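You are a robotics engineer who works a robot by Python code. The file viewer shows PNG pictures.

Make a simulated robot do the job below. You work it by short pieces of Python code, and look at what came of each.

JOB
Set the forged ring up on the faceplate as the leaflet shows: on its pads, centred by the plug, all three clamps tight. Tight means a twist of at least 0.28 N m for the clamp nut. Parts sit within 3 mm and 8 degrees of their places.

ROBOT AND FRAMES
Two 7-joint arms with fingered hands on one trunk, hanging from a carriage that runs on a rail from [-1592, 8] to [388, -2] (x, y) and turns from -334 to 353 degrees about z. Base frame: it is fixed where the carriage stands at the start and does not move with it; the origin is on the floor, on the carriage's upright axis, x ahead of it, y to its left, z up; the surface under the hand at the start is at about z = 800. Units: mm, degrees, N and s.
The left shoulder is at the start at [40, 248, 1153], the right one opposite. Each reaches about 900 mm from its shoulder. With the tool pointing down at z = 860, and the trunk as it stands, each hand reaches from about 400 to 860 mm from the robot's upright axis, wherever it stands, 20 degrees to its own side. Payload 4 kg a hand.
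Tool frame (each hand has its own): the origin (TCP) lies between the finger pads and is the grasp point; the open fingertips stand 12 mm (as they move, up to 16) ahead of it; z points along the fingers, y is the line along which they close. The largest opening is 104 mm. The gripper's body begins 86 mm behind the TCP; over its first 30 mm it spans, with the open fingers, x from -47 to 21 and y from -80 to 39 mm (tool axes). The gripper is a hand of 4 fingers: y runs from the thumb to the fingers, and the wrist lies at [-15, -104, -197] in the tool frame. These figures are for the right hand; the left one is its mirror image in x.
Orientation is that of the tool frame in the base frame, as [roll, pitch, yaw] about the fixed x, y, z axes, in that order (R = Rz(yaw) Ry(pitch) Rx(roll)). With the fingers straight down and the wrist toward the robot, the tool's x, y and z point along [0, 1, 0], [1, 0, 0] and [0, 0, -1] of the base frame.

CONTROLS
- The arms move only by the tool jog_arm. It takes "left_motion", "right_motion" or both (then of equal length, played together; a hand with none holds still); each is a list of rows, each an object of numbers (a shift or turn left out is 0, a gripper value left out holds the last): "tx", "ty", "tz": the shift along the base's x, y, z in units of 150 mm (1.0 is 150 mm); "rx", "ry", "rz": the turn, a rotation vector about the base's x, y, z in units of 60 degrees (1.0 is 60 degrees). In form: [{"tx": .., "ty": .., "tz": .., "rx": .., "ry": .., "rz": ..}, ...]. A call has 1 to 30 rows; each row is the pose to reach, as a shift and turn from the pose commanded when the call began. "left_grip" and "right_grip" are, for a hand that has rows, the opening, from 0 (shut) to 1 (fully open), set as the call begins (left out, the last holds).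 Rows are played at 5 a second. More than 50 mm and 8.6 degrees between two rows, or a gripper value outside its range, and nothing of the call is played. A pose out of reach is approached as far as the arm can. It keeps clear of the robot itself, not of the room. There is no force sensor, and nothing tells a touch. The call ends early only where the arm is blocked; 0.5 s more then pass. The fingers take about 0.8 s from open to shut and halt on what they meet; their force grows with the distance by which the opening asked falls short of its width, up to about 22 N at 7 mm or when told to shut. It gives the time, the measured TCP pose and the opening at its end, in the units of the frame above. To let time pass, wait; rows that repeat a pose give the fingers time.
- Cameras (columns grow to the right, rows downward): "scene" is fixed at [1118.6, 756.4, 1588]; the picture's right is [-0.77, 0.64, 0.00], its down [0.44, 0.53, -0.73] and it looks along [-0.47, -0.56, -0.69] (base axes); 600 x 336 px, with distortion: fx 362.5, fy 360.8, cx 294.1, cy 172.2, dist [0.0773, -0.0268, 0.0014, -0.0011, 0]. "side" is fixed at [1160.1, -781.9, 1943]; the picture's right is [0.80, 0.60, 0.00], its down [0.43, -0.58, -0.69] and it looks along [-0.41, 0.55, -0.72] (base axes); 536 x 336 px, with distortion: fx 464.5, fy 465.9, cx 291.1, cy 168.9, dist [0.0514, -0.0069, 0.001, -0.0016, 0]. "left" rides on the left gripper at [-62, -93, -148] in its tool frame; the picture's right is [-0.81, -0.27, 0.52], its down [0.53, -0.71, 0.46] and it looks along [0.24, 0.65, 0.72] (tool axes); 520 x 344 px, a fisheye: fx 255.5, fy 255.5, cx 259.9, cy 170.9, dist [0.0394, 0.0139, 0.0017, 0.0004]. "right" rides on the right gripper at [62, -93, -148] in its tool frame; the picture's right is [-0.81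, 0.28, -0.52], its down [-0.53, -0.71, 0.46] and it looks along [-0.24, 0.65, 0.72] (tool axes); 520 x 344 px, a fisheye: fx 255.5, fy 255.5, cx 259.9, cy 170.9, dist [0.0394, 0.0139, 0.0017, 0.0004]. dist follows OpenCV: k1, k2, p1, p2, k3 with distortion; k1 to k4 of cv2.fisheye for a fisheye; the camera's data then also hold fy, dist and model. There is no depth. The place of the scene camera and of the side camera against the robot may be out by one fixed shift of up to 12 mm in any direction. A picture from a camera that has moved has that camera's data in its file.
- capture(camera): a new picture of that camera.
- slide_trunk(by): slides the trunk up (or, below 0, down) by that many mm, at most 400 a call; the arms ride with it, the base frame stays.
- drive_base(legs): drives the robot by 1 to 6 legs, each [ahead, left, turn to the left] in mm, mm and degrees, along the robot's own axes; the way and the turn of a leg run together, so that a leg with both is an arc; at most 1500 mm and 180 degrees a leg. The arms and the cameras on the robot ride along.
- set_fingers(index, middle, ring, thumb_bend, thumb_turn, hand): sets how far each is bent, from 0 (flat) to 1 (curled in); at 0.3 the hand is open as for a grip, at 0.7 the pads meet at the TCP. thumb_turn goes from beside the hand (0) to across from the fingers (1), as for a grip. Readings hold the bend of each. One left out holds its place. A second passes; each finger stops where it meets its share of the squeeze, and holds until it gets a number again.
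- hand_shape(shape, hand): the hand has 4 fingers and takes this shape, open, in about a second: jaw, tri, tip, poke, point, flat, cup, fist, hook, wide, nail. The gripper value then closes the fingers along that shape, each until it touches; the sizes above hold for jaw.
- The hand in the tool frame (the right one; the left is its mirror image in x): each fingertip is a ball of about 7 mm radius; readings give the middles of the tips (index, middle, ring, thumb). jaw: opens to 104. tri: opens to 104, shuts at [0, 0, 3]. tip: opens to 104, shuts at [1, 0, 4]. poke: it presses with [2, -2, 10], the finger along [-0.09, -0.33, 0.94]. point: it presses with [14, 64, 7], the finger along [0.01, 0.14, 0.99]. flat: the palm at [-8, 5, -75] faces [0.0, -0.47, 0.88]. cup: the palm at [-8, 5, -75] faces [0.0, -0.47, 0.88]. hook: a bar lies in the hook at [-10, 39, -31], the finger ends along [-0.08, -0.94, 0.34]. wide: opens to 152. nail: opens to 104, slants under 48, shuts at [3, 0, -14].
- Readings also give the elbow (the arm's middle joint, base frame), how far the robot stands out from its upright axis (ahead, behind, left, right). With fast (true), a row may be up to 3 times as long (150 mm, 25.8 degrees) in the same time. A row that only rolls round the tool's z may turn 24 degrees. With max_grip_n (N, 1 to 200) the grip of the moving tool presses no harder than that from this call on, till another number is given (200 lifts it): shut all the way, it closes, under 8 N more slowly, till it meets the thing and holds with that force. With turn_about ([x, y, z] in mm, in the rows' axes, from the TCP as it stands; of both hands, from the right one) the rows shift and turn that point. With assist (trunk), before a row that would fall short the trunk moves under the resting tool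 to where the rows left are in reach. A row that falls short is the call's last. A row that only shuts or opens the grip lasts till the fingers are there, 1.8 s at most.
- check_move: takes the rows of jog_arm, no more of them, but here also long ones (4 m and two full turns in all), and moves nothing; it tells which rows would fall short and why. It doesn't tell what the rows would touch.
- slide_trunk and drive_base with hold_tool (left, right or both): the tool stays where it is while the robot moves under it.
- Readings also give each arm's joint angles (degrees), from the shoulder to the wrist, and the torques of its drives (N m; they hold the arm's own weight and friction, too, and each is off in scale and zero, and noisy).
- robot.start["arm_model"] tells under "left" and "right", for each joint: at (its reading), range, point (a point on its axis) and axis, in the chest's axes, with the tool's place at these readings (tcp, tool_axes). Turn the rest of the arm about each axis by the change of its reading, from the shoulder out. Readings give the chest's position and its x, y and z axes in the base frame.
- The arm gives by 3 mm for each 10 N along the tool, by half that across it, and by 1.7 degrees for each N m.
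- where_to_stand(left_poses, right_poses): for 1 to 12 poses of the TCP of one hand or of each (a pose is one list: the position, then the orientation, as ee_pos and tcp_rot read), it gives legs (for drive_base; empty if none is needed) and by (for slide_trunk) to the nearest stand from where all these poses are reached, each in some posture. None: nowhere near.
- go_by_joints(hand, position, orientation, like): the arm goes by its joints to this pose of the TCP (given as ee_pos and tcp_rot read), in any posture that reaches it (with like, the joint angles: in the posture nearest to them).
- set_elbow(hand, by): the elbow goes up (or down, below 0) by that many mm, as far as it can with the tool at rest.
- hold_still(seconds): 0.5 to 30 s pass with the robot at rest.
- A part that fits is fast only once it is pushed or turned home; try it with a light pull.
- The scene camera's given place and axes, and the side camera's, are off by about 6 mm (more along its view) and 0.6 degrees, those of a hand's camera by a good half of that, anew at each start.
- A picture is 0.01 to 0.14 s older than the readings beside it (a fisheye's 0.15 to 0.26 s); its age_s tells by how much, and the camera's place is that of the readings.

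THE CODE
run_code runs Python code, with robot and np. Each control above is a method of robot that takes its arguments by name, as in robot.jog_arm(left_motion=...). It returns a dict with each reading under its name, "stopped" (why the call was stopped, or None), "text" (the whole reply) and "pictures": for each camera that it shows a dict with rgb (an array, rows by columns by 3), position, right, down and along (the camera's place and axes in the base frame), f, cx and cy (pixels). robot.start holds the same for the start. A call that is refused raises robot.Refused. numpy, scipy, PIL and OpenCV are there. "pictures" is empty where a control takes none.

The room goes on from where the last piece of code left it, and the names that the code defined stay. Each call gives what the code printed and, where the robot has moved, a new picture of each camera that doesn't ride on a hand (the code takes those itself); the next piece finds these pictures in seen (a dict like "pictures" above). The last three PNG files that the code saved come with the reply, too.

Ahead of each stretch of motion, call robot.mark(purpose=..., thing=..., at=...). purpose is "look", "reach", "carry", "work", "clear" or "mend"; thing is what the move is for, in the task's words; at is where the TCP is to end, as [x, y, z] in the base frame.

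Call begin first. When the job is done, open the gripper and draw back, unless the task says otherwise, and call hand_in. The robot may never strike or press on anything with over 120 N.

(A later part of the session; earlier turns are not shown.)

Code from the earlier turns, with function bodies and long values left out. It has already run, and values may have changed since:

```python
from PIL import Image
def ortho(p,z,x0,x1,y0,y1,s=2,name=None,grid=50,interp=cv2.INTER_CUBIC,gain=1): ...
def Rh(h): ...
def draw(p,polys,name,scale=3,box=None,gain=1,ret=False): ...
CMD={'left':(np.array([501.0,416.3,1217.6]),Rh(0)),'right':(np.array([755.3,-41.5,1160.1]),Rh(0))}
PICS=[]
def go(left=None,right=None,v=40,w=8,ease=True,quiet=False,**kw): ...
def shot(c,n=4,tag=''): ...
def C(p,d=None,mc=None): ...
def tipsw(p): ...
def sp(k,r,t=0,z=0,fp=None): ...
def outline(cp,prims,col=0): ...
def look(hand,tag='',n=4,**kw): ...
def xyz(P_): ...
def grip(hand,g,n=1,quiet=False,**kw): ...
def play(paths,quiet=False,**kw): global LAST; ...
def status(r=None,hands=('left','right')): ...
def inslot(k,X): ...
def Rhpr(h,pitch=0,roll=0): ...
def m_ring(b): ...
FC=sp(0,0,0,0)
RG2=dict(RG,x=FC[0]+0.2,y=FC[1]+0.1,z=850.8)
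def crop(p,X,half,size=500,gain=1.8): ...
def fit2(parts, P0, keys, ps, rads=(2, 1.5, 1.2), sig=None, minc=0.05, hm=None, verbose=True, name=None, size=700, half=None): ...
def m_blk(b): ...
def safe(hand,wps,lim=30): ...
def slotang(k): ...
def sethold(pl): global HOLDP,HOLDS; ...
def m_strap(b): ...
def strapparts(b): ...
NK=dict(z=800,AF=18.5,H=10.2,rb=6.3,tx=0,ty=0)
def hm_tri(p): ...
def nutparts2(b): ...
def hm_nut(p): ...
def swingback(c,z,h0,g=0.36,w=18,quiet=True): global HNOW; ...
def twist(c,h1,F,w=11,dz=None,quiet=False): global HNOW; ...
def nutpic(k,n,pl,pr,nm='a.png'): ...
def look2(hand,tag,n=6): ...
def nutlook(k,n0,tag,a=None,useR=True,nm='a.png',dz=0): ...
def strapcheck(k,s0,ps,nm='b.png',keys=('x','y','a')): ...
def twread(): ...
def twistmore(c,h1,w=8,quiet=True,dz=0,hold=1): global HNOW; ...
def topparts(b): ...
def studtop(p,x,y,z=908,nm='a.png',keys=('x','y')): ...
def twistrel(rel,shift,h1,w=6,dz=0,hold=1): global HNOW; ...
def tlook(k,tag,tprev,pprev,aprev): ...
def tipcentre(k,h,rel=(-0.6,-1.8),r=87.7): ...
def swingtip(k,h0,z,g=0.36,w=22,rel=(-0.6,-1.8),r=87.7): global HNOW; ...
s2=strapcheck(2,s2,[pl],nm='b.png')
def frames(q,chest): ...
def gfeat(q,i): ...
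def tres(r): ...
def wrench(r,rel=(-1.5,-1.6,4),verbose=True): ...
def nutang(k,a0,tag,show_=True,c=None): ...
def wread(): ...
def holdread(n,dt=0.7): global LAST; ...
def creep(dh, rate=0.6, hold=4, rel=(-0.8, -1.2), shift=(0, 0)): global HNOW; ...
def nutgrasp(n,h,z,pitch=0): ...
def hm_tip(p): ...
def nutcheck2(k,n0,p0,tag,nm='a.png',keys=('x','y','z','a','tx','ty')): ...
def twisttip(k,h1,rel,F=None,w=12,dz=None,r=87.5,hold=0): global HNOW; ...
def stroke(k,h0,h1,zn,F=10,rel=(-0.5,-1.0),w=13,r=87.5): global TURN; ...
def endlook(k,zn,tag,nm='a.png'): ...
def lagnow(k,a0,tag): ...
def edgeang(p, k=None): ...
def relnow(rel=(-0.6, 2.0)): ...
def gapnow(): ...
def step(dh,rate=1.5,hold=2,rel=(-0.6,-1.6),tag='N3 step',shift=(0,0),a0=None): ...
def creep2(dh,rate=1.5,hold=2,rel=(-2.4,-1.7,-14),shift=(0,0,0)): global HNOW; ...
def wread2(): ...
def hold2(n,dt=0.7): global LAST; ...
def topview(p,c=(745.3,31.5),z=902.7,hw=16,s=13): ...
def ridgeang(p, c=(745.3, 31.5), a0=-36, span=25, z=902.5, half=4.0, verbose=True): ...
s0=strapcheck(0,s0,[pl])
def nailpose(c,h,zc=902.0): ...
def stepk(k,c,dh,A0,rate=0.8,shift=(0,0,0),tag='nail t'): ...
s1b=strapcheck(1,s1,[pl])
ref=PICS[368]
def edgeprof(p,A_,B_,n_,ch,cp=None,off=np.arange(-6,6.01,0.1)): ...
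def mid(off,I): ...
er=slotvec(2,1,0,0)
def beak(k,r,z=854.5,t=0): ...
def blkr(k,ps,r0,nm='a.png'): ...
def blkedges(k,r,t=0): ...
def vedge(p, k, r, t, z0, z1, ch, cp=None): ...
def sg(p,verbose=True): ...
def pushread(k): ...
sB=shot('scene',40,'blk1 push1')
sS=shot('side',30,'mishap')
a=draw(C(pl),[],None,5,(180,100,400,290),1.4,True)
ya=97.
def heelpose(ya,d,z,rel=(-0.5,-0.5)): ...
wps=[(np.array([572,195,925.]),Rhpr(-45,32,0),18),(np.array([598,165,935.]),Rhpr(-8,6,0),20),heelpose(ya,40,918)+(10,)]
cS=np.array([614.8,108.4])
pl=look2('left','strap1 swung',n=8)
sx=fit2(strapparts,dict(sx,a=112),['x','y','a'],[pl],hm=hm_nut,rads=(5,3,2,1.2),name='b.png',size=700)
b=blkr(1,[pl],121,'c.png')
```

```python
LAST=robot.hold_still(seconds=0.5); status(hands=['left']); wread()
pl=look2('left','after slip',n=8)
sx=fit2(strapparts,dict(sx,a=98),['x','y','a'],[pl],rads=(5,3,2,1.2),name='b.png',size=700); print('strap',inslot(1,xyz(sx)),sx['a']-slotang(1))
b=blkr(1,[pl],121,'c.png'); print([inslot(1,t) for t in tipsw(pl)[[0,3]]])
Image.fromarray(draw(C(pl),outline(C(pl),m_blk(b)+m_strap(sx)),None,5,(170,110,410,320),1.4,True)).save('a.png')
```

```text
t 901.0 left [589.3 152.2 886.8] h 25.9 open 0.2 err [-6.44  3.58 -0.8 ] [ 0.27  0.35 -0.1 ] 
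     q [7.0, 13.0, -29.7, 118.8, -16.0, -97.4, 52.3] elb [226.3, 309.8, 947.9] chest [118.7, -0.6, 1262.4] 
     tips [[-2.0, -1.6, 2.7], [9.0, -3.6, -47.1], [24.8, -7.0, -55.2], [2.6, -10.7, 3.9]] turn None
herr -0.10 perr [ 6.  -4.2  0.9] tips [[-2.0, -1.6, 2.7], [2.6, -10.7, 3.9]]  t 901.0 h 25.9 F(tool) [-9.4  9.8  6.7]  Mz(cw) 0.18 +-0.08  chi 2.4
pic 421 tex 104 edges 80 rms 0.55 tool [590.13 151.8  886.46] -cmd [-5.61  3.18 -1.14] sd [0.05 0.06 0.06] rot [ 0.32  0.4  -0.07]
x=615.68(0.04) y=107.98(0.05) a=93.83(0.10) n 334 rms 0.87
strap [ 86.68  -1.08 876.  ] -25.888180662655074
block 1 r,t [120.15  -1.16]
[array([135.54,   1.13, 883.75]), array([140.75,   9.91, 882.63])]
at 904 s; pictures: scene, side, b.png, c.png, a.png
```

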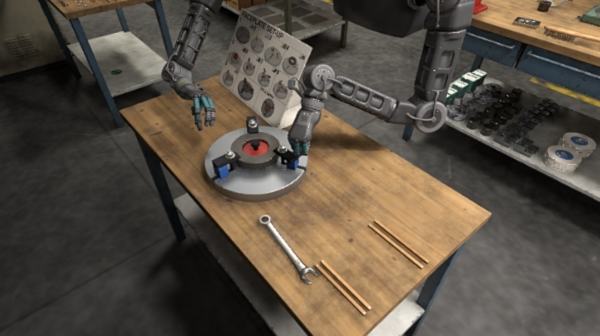

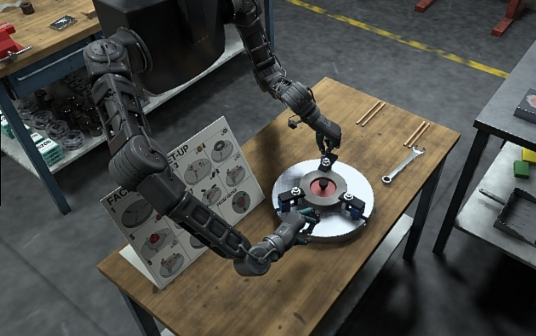

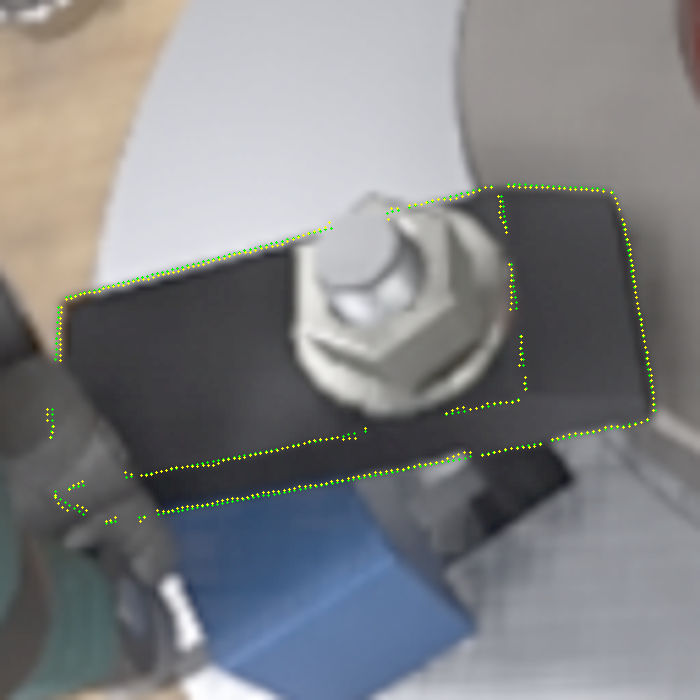

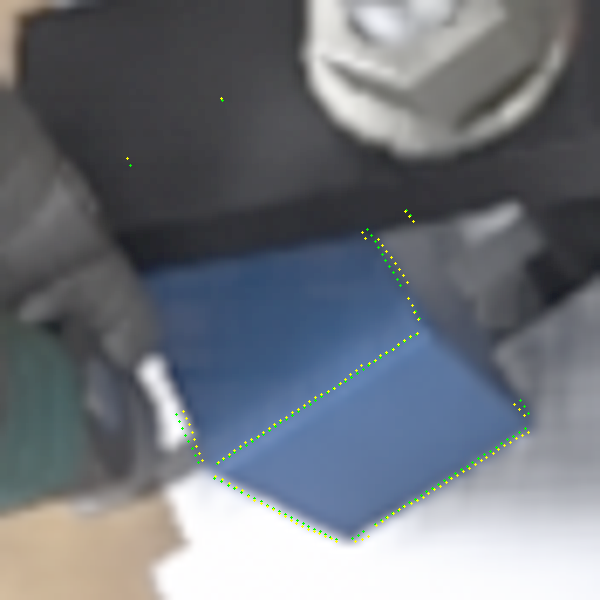

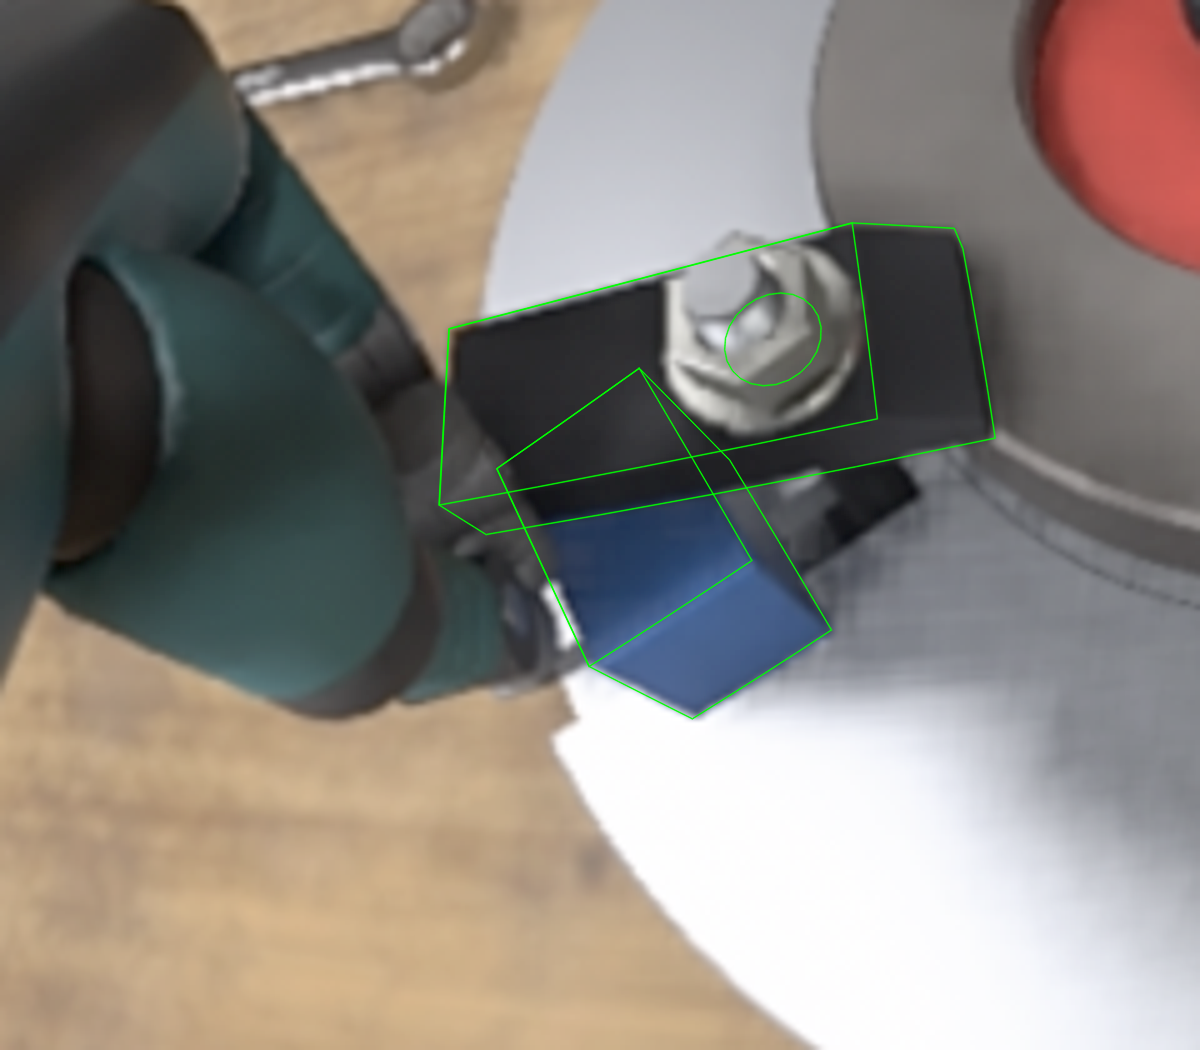

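```python
robot.mark(purpose='mend',thing='second clamp nut',at=[616,111,888])
X,R=CMD['left']
go(left=[(X+[-8,4.5,1],R,6),(X+[-9,5,14],R,8),(X+[-3,-5,34],Rhpr(10,2,0),12)],quiet=True,ease='soft')
LAST=robot.hand_shape(shape='nail',hand='left')
c1=np.array([614.9,108.6]); HNOW=-29.5; Xn,Rn=nailpose(c1,HNOW,zc=902.2); Xn=Xn+[0.5,0.4,0]
go(left=[(Xn+[0,0,30],Rn,15)],w=8,quiet=True,left_grip=0.33,max_grip_n=200)
pl=look2('left','N2 above',n=8); sethold(pl)
n=fit2(nutparts2,dict(NK,x=c1[0],y=c1[1],z=892.9,a=-30),['x','y','a'],[pl],hm=hm_nut,rads=(2.5,1.5,1.2),sig=dict(x=1,y=1,a=15),name='b.png',size=600); print(inslot(1,xyz(n)))
ridgeang(pl,c=(n['x'],n['y']),a0=-30,span=20); wread2(); status(hands=['left'])
pr=look('right','check',n=10,verbose=False); cpr=C(ref)
o=[mid(*edgeprof(pr,sp(2,138.3,t_,842),sp(2,138.3,t_,870),er,[0.33,0.33,0.33])) for t_ in (18.75,-18.75)]; print('block 2 edges',o)
```

```text
pic 422 tex 124 edges 77 rms 0.61 tool [618.95 110.71 918.18] -cmd [-0.34  0.46 -0.18] sd [0.06 0.07 0.06] rot [-0.06 -0.1   0.1 ]
x=614.18(0.09) y=108.68(0.08) a=-29.40(1.21) n 116 rms 1.04
[ 88.04  -0.12 892.9 ]
pic 422 h -29.4 ridges (score,a,dist,flat) [(62.6, -26.5, 9.0, 3.0), (20.0, -26.0, 9.0, 4.0)]
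herr -0.00 perr [-0.3 -1.4  0.8] tips [[-1.2, 23.9, -13.8], [-1.4, -25.1, -14.5]] gap 49.0 34.5  t 909.6 h -29.5 F(tool) [0.1 0.  0.5]  Mz(cw) -0.06 +-0.09  chi 1.0
t 909.6 left [618.  110.6 917.5] h -29.5 open 34.5 err [-1.29  0.35 -0.86] [ 0.04 -0.14 -0.  ] 
     q [13.8, 26.2, -27.5, 118.5, 26.0, -74.7, 9.3] elb [260.4, 381.9, 980.4] chest [120.6, -1.7, 1263.3] 
     tips [[-1.2, 23.9, -13.8], [8.8, -4.8, -46.9], [24.9, -6.8, -55.1], [-1.4, -25.1, -14.5]] turn [200.0, -90.0]
block 2 edges [np.float64(5.304307503174686), np.float64(5.515191612279789)]
at 910 s; pictures: scene, side, b.png
```

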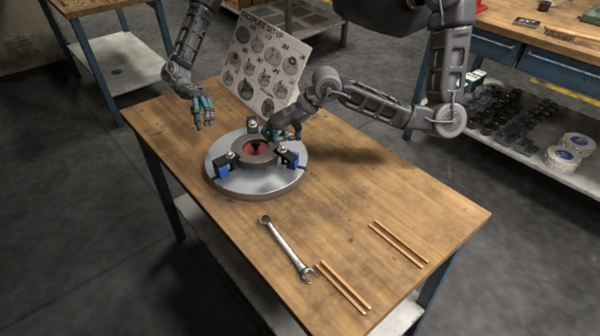

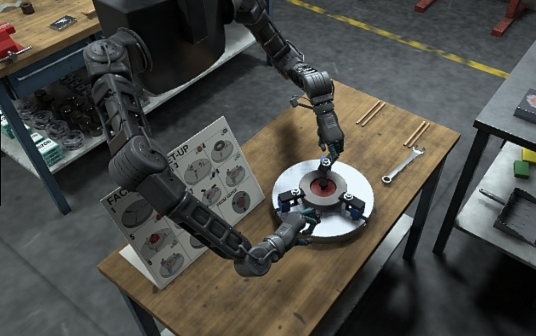

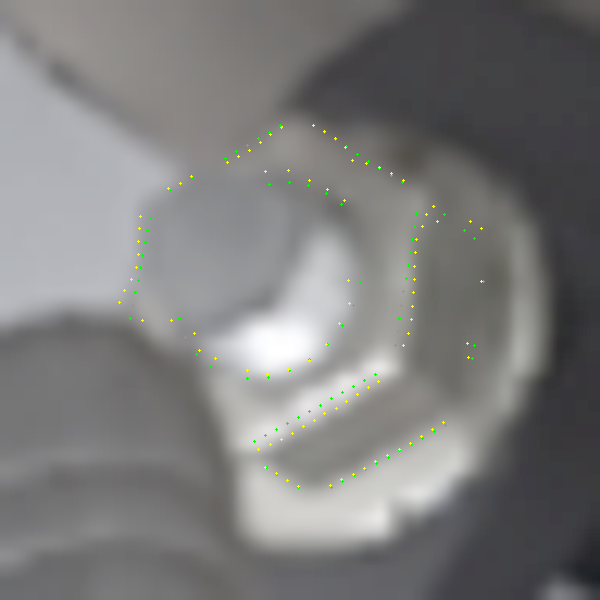

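```python
def gauge2(p):
    u_=np.array([np.cos(np.radians(195)),np.sin(np.radians(195)),0]); offs=np.arange(-9,10.01,0.1); g3=[.33,.33,.33]
    o=[mid(*edgeprof(p,sp(2,138.3,t_,842),sp(2,138.3,t_,870),er,g3,off=offs)) for t_ in (18.75,-18.75)]
    rim=mid(*edgeprof(p,np.r_[FC[:2],812]+159*u_,np.r_[FC[:2],830]+159*u_,u_,g3))
    heel=mid(*edgeprof(p,sp(2,139.4,-14.8,878),sp(2,139.4,-14.8,887),er,g3))
    print('block2 r %.2f %.2f'%(124.5+o[0]-rim+1.75,124.5+o[1]-rim+2.1),'heel %.2f'%(heel-rim),'rim %.2f'%rim)
for i in (195,368,410,418,423): print(i,PICS[i]['tag'],end=' '); gauge2(PICS[i])
Image.fromarray(np.hstack([draw(C(p),[(e,0) for e in blkedges(2,124.5)+blkedges(0,124.5)]+outline(C(p),m_ring(RG2)+m_strap(s2)+m_strap(s0),1),None,3.6,(60,35,270,245),1.7,True) for p in (PICS[410],pr)])).save('a.png')
Image.fromarray(draw(C(pl),[(e,0) for e in blkedges(2,124.5)+blkedges(0,124.5)]+outline(C(pl),m_ring(RG2)+m_strap(s2)+m_strap(s0),1),None,2.8,None,1.4,True)).save('b.png')
```

```text
195 S1 down block2 r 124.67 124.72 heel -0.89 rim 1.69
368 N3 open block2 r 125.31 125.31 heel -0.12 rim 2.25
410 final block2 r 127.10 126.99 heel -0.87 rim 2.17
418 mishap block2 r 128.84 127.76 heel -0.42 rim 1.63
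423 check block2 r 131.70 130.41 heel 1.74 rim 2.03
at 910 s; pictures: a.png, b.png
```

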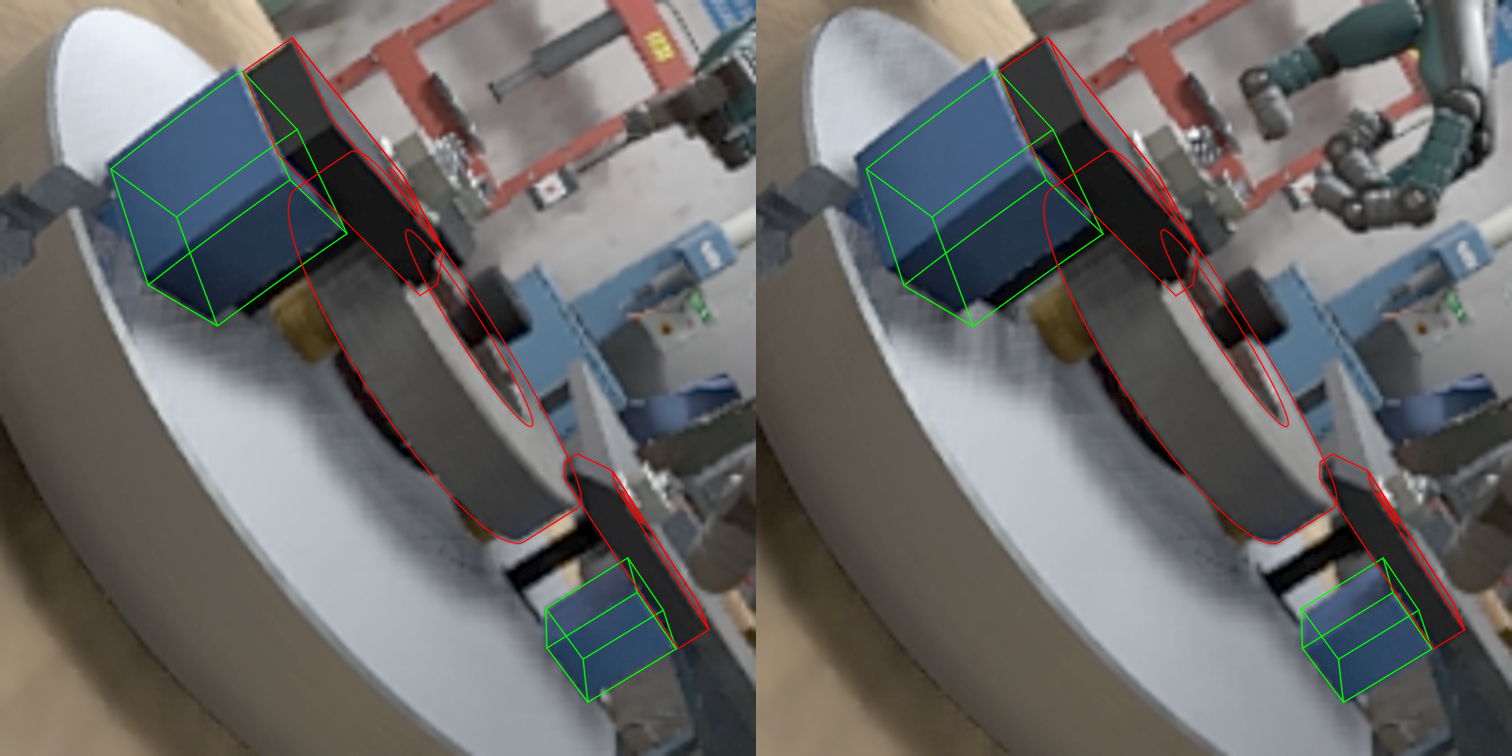

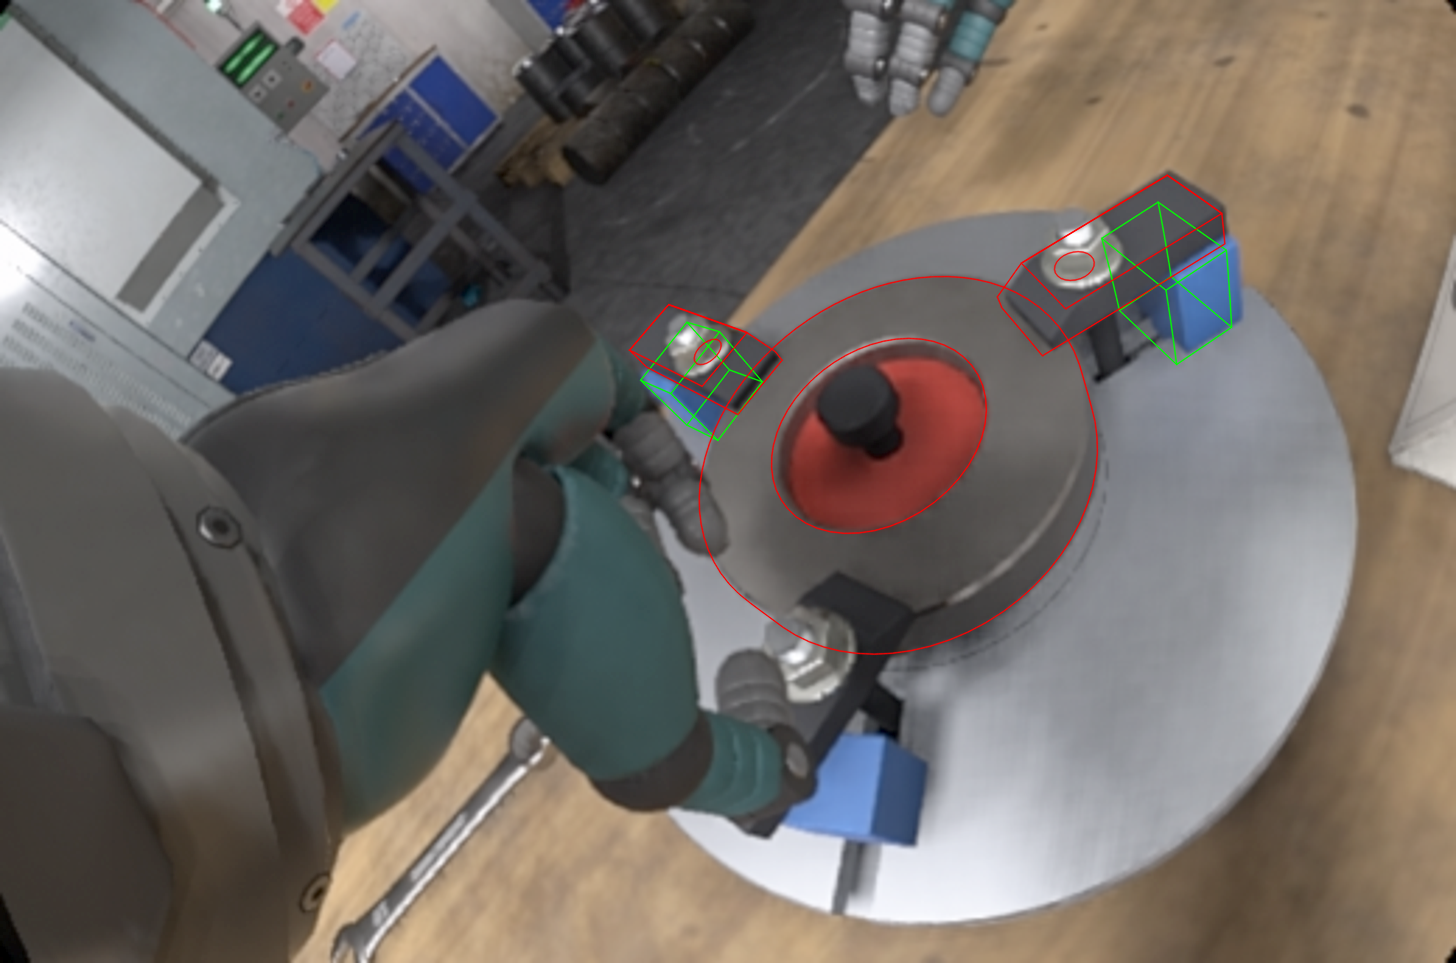

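```python
c1=np.array([614.2,108.7]); HNOW=-27.
Xn,Rn=nailpose(c1,HNOW,zc=902.1); Xn=Xn+[0.4,-0.5,0]
go(left=[(Xn+[0,0,8],Rn,9),(Xn,Rn,5)],quiet=True)
grip('left',0,max_grip_n=10,quiet=True); wread2()
assert 28<gapnow()<33
play({'left':[CMD['left']]*2},True,left_grip=0,max_grip_n=200); wread2()
ims=[]
pl,o=stepk(1,c1,+10,-23,rate=1.0); W_=hold2(2,0.6)
Image.fromarray(np.hstack(ims[-3:])).save('a.png')
```

```text
herr -0.10 perr [-0.2 -1.7 -0.8] tips [[-4.8, 12.8, -12.4], [-3.3, -17.1, -15.8]] gap 29.9 12.3  t 913.3 h -27.1 F(tool) [-1.1 -0.1  1.5]  Mz(cw) -0.06 +-0.09  chi 1.5
herr -0.20 perr [ 1.  -1.2 -1. ] tips [[-2.9, 13.4, -14.3], [-1.4, -16.0, -14.6]] gap 29.4 11.7  t 913.8 h -27.2 F(tool) [-0.4  2.   3.5]  Mz(cw) 0.05 +-0.09  chi 1.0
herr -0.90 perr [-1.7 -1.2 -0.2] tips [[-2.6, 12.8, -12.3], [0.0, -15.1, -13.1]] gap 27.9 11.3  t 916.5 h -17.9 F(tool) [3.7 2.7 4.3]  Mz(cw) -0.27 +-0.09  chi 1.8
pic 424 tex 76 edges 89 rms 0.68 tool [617.34 108.94 888.79] -cmd [-0.79 -1.32  0.53] sd [0.06 0.08 0.07] rot [-0.11  0.21 -0.89]
pic 424 h -17.9 ridges (score,a,dist,flat) [(1.6, -27.5, 8.8, 3.0), (26.7, -26.5, 9.3, 4.0)]
   nut in tool [ -1.23  -2.07 -12.67]
herr -0.90 perr [-1.7 -1.2 -0.2] tips [[-2.6, 12.8, -12.3], [0.0, -15.1, -13.1]] gap 27.9 11.3  t 917.1 h -17.9 F(tool) [3.8 1.9 2.9]  Mz(cw) -0.19 +-0.09  chi 1.2
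herr -0.90 perr [-1.7 -1.2 -0.2] tips [[-2.6, 12.8, -12.3], [0.0, -15.1, -13.1]] gap 27.9 11.3  t 917.7 h -17.9 F(tool) [4.1 1.5 2.6]  Mz(cw) -0.27 +-0.09  chi 1.4
at 918 s; pictures: scene, side, a.png
```

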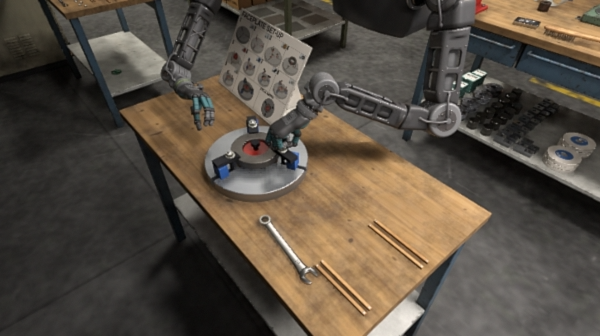

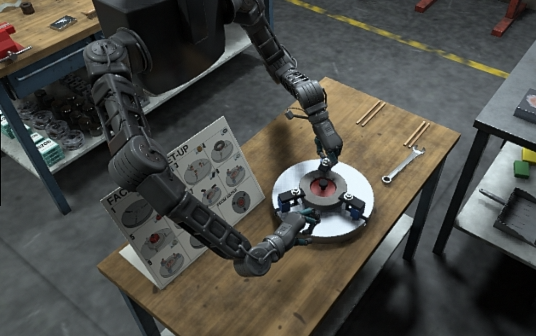

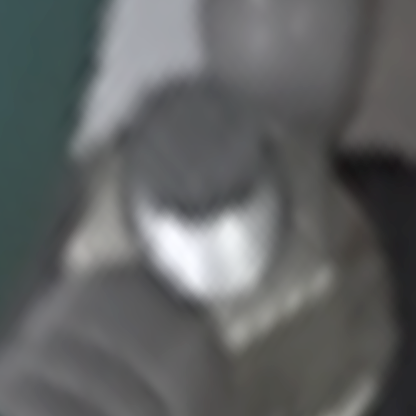

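```python
A0=-26.5
for i in range(2):
    pl,o=stepk(1,c1,+5,A0+5,rate=0.7); A0=[v for v in o if v[3]==4][0][1]
    if gapnow()<26 or HNOW-A0>18: break
Image.fromarray(np.hstack(ims[-3:])).save('a.png')
```

```text
herr -0.50 perr [ 0.6 -0.5 -0.7] tips [[-2.6, 12.8, -12.3], [0.0, -15.1, -13.1]] gap 27.9 11.2  t 920.0 h -12.5 F(tool) [1.6 2.8 4.9]  Mz(cw) -0.26 +-0.09  chi 1.1
pic 425 tex 71 edges 91 rms 0.60 tool [617.36 109.39 888.95] -cmd [-0.58 -1.16  0.69] sd [0.06 0.09 0.09] rot [-0.12 -0.1  -0.52]
pic 425 h -12.5 ridges (score,a,dist,flat) [(2.0, -23.5, 8.7, 3.0), (23.1, -23.0, 9.4, 4.0)]
   nut in tool [ -1.38  -2.04 -12.52]
herr -0.80 perr [-0.8 -1.1 -0.7] tips [[-2.6, 12.8, -12.3], [-2.8, -15.9, -13.9]] gap 28.7 11.3  t 922.3 h -7.8 F(tool) [0.2 1.4 4.5]  Mz(cw) -0.22 +-0.09  chi 1.1
pic 426 tex 71 edges 76 rms 0.61 tool [617.59 110.79 888.81] -cmd [-0.13 -0.05  0.55] sd [0.06 0.1  0.1 ] rot [ 0.24 -0.13 -0.62]
pic 426 h -7.6 ridges (score,a,dist,flat) [(2.1, -15.0, 8.5, 3.0), (18.8, -13.5, 9.3, 4.0)]
   nut in tool [ -2.46  -2.18 -12.69]
at 922 s; pictures: scene, side, a.png
```

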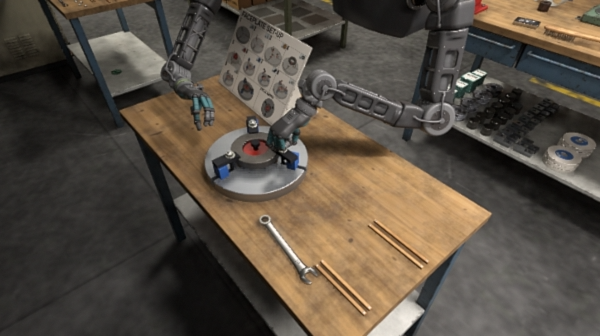

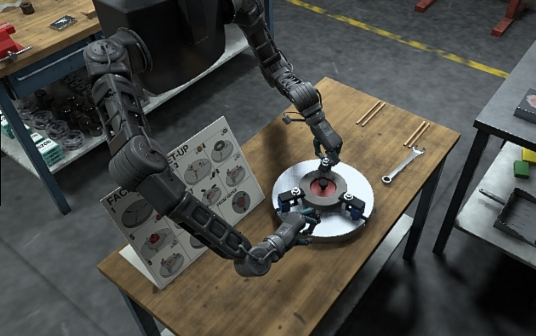

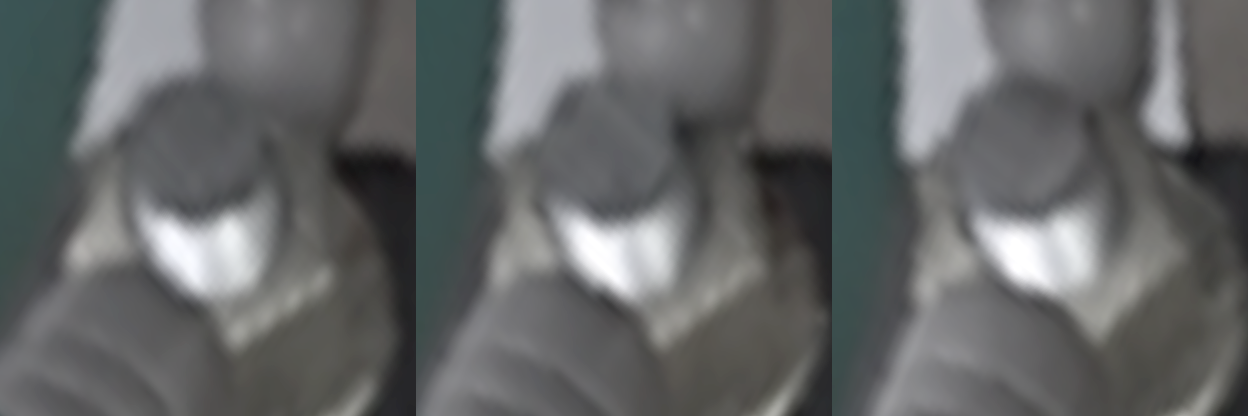

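```python
pl,o=stepk(1,c1,+38,28,rate=2.5); sethold(pl)
sx=fit2(strapparts,dict(sx),['x','y','a'],[pl],hm=hm_nut,rads=(4,3,2,1.2),name='b.png',size=700); print('strap',inslot(1,xyz(sx)),sx['a']-slotang(1))
b=blkr(1,[pl],121,'c.png')
Image.fromarray(np.hstack(ims[-3:])).save('a.png')
```

```text
herr -0.10 perr [ 2.1 -0.5 -1.9] tips [[-2.6, 12.8, -12.3], [-4.5, -16.4, -15.0]] gap 29.2 11.2  t 926.2 h 30.9 F(tool) [-2.6  0.5  3.6]  Mz(cw) -0.08 +-0.09  chi 0.8
pic 427 tex 74 edges 74 rms 0.58 tool [614.69 113.38 888.52] -cmd [-0.74  1.18  0.26] sd [0.07 0.09 0.06] rot [ 0.38 -0.09 -0.  ]
pic 427 h 31.0 ridges (score,a,dist,flat) [(2.5, 38.0, 8.1, 3.0), (23.3, 28.5, 8.5, 4.0)]
   nut in tool [ -3.7   -1.87 -12.98]
x=615.45(0.08) y=108.24(0.06) a=93.53(0.31) n 129 rms 0.69
strap [ 87.03  -1.01 876.  ] -26.184959969625652
block 1 r,t [119.6   -0.07]
at 926 s; pictures: scene, side, b.png, c.png, a.png
```

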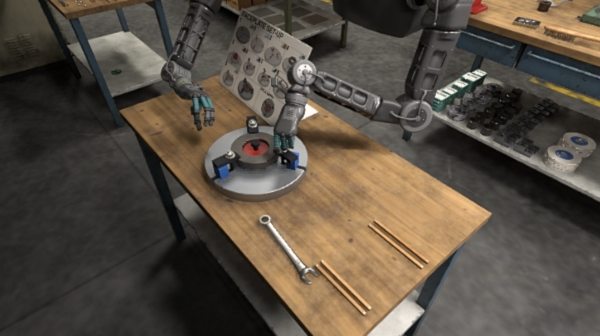

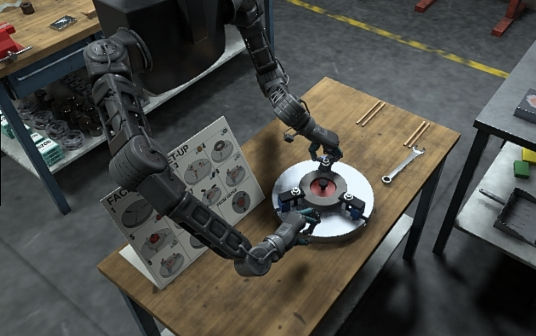

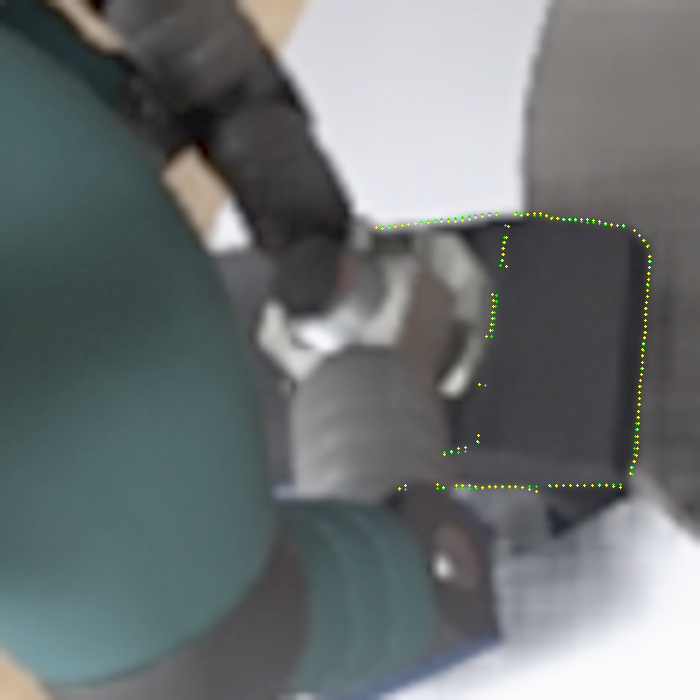

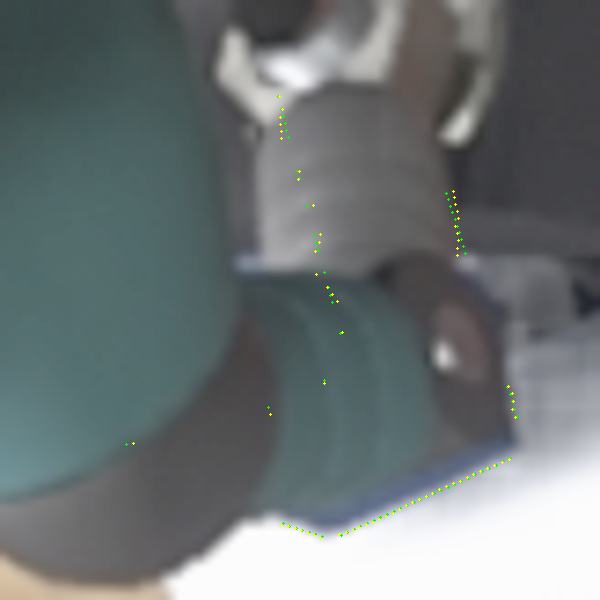

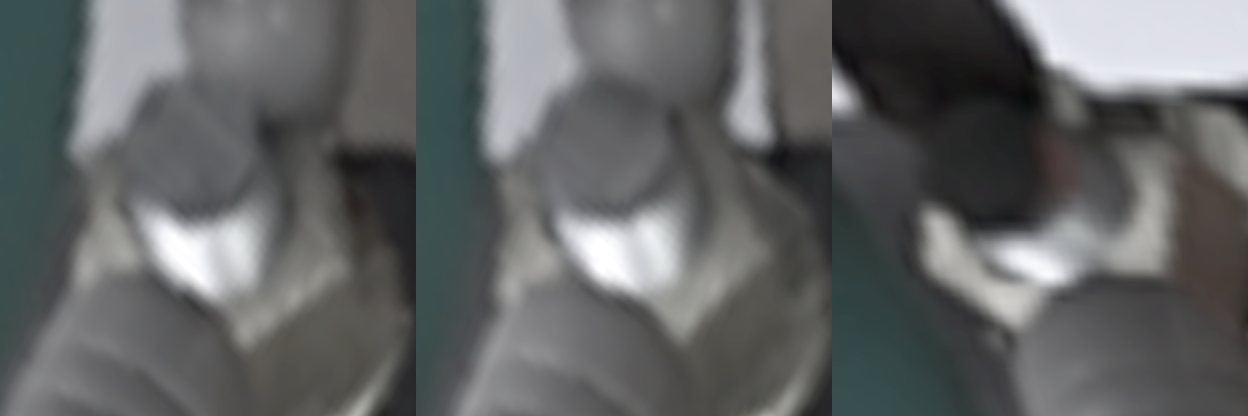

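```python
cS=np.array([614.9,108.5]); RELS=np.array([-2.5,-1.3,-14.0])
def heelpose2(ya,d,zc,c=None):
    R=Rhpr(ya-90,4,0); c=(cS if c is None else c)+d*np.array([np.cos(np.radians(ya)),np.sin(np.radians(ya))]); return np.r_[c,zc]-R@RELS,R
robot.mark(purpose='mend',thing='strap of the second clamp',at=heelpose2(120,36,885)[0].tolist())
X,R=CMD['left']
play({'left':[(X,R)]*3},True,left_grip=0.43)
go(left=[(X+[0,0,4],R,5),heelpose2(93.6,36,904)+(9,),heelpose2(93.6,36,885)+(6,)],w=7,quiet=True); wread2()
grip('left',0,max_grip_n=8,quiet=True); wread2()
pl=look2('left','strap1 pinched',n=6); sethold(pl)
sx=fit2(strapparts,dict(sx),['x','y','a'],[pl],hm=hm_nut,rads=(4,3,2,1.2),name='b.png',size=700); print('strap',inslot(1,xyz(sx)),sx['a']-slotang(1)); print([inslot(1,t) for t in tipsw(pl)[[0,3]]])
```

```text
herr  0.10 perr [-0.2 -1.1 -0.5] tips [[-1.3, 29.9, -13.5], [-1.3, -29.8, -14.7]] gap 59.7 45.4  t 930.3 h 3.7 F(tool) [ 0.  -0.1  0.8]  Mz(cw) -0.01 +-0.09  chi 0.5
herr  0.10 perr [ 0.2  0.1 -1.4] tips [[-2.5, 19.1, -13.7], [-1.4, -21.8, -14.7]] gap 40.9 24.7  t 931.9 h 3.7 F(tool) [-0.4 -0.3  5.7]  Mz(cw) -0.02 +-0.09  chi 0.8
pic 428 tex 36 edges 69 rms 0.89 tool [614.95 146.92 874.47] -cmd [ 0.2  -0.14  3.34] sd [0.09 0.12 0.16] rot [ 0.25 -0.08  0.04]
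x=614.13(0.05) y=108.88(0.06) a=93.07(0.15) n 190 rms 0.94
strap [ 88.24  -0.18 876.  ] -26.644991870351774
[array([110.63, -34.85, 889.48]), array([129.58,   1.37, 887.56])]
at 934 s; pictures: scene, side, b.png
```

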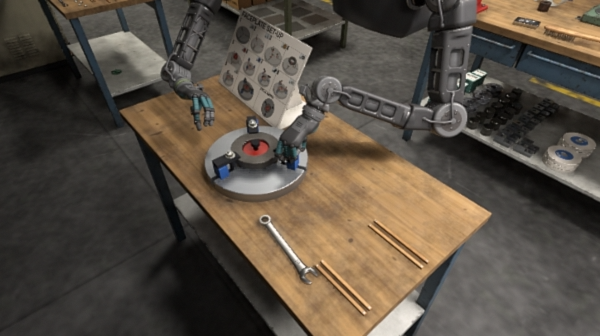

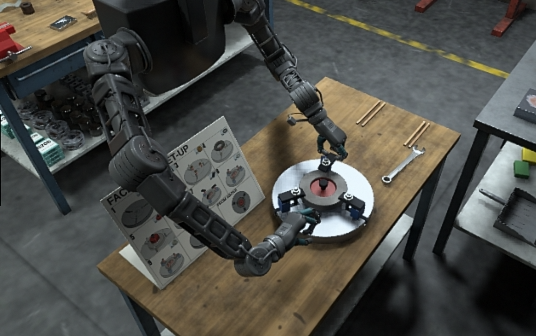

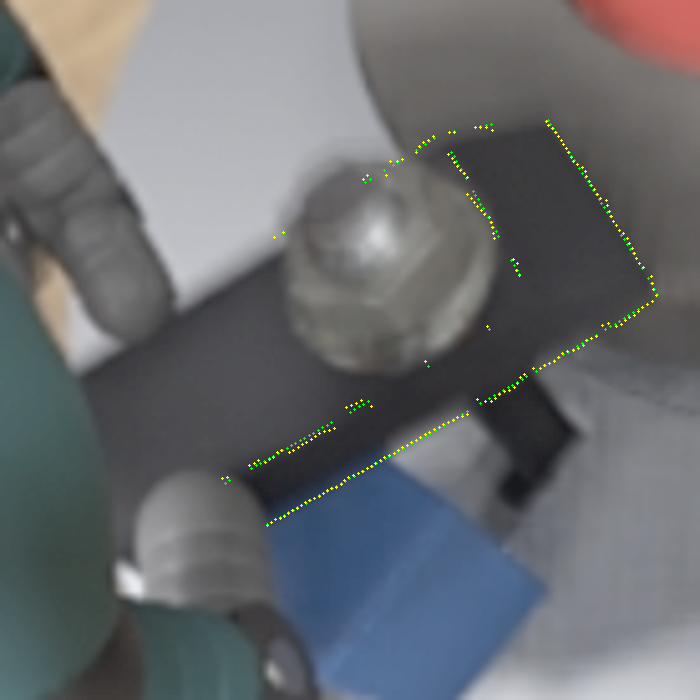

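```python
LAST=robot.hold_still(seconds=0.5); wread2(); print(LAST['left_fingertips'],LAST['left_bend'])
pl=look2('left','strap1 pinched2',n=6); sethold(pl)
sx=fit2(strapparts,dict(sx),['x','y','a'],[pl],hm=hm_nut,rads=(4,3,2,1.2),name='b.png',size=700); print('strap',inslot(1,xyz(sx)),sx['a']-slotang(1)); print([inslot(1,t) for t in tipsw(pl)])
pr=look('right','strap1 pinched2',n=10,verbose=False); gauge2(pr)
sB=shot('scene',16,''); sS=shot('side',16,'')
Image.fromarray(np.hstack([crop(sB,sp(1,115,-10,885),22,500,1.5),crop(sS,sp(1,115,-10,885),22,500,1.5),crop(pr,sp(1,115,-10,885),30,500,1.5)])).save('a.png')
```

```text
herr  0.00 perr [-0.7 -0.  -7.2] tips [[-2.2, 18.8, -13.8], [-1.9, -20.1, -16.6]] gap 38.9 24.4  t 937.4 h 3.6 F(tool) [ 0.5  2.  16.4]  Mz(cw) 0.03 +-0.09  chi 2.0
[[-2.2, 18.8, -13.8], [8.0, -1.9, -58.0], [25.4, -4.1, -65.1], [-1.9, -20.1, -16.6]] [0.72, 1.0, 1.0, 0.5, 1.0]
pic 429 tex 61 edges 75 rms 0.66 tool [614.71 146.26 878.1 ] -cmd [-0.05 -0.8   6.97] sd [0.05 0.09 0.08] rot [-0.11 -0.39  0.04]
x=615.19(0.04) y=108.28(0.06) a=92.68(0.13) n 243 rms 0.90
strap [ 87.19  -0.81 876.  ] -27.04220026214159
[array([110.7 , -34.15, 893.3 ]), array([130.51, -17.1 , 935.76]), array([147.35, -22.3 , 942.64]), array([128.11,   0.75, 893.12])]
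block2 r 129.72 129.50 heel -3.18 rim 4.84
at 959 s; pictures: scene, side, b.png, a.png
```

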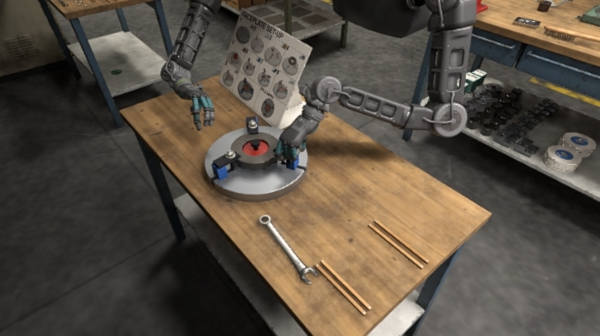

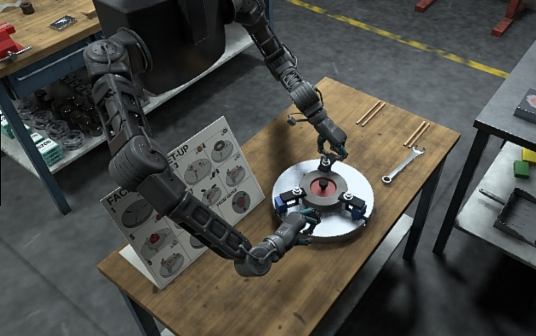

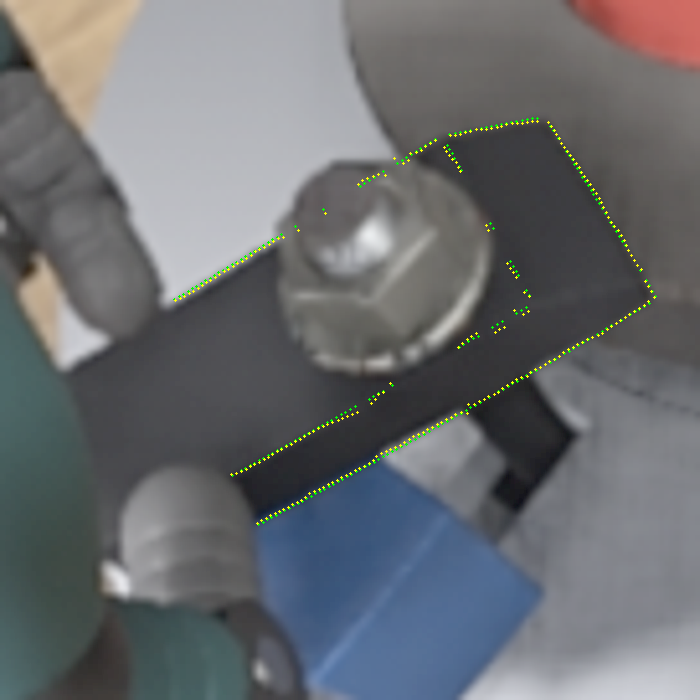

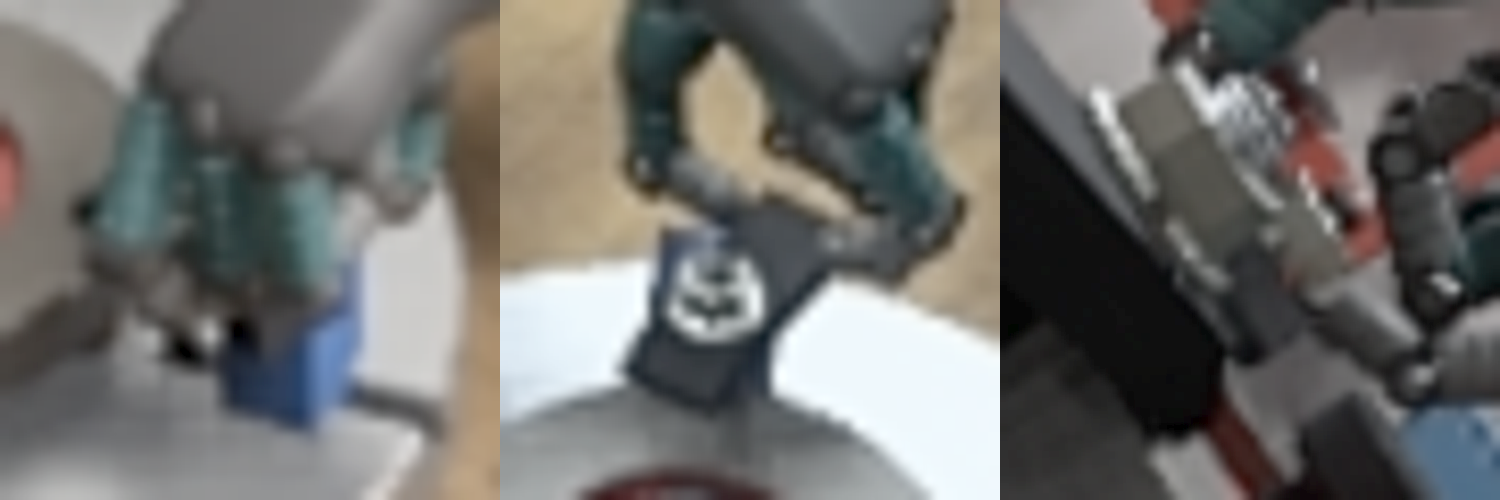

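```python
X,R=CMD['left']
play({'left':[(X+[0,0,5],R),(X+[0,0,9],R),(X+[0,0,10],R),(X+[0,0,14],R),(X+[0,0,22],R),(X+[0,0,24],R),(X+[0,0,24],R)]},True,left_grip=0.45,max_grip_n=200); wread2()
pr=shot('right',2,'after release'); pl=shot('left',2,'after release')
LAST=robot.hold_still(seconds=0.5); print(LAST['time_s'])
pr=look('right','after release',n=4,verbose=True); pl=look2('left','after release',n=4); gauge2(pr)
Image.fromarray(np.hstack([draw(C(p),[(e,0) for e in blkedges(2,124.5)+blkedges(0,124.5)]+outline(C(p),m_ring(RG2)+m_strap(s2)+m_strap(s0),1),None,3.6,(50,25,270,245),1.7,True) for p in (PICS[423],pr)])).save('a.png')
Image.fromarray(draw(C(pl),[(e,0) for e in blkedges(2,124.5)+blkedges(1,124.5)]+outline(C(pl),m_ring(RG2)+m_strap(s2)+m_strap(sx),1),None,2.8,None,1.4,True)).save('b.png')
```

```text
herr  0.20 perr [1.2 0.1 0.5] tips [[-0.3, 31.2, -14.3], [0.1, -30.5, -14.3]] gap 61.7 45.1  t 962.5 h 3.8 F(tool) [ 0.5 -1.1 -0.3]  Mz(cw) 0.02 +-0.09  chi 1.1
963.0
pic 435 tex 25 edges 122 rms 0.93 tool [ 734.15 -137.68  898.83] -cmd [-0.85  0.32  0.83] sd [0.18 0.15 0.08] rot [ 0.12  0.12 -0.02]
pic 436 tex 79 edges 93 rms 0.58 tool [614.68 147.04 894.55] -cmd [-0.07 -0.03 -0.58] sd [0.05 0.08 0.07] rot [ 0.18 -0.03  0.2 ]
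block2 r 113.77 114.27 heel -5.95 rim 4.37
at 963 s; pictures: scene, side, a.png, b.png
```

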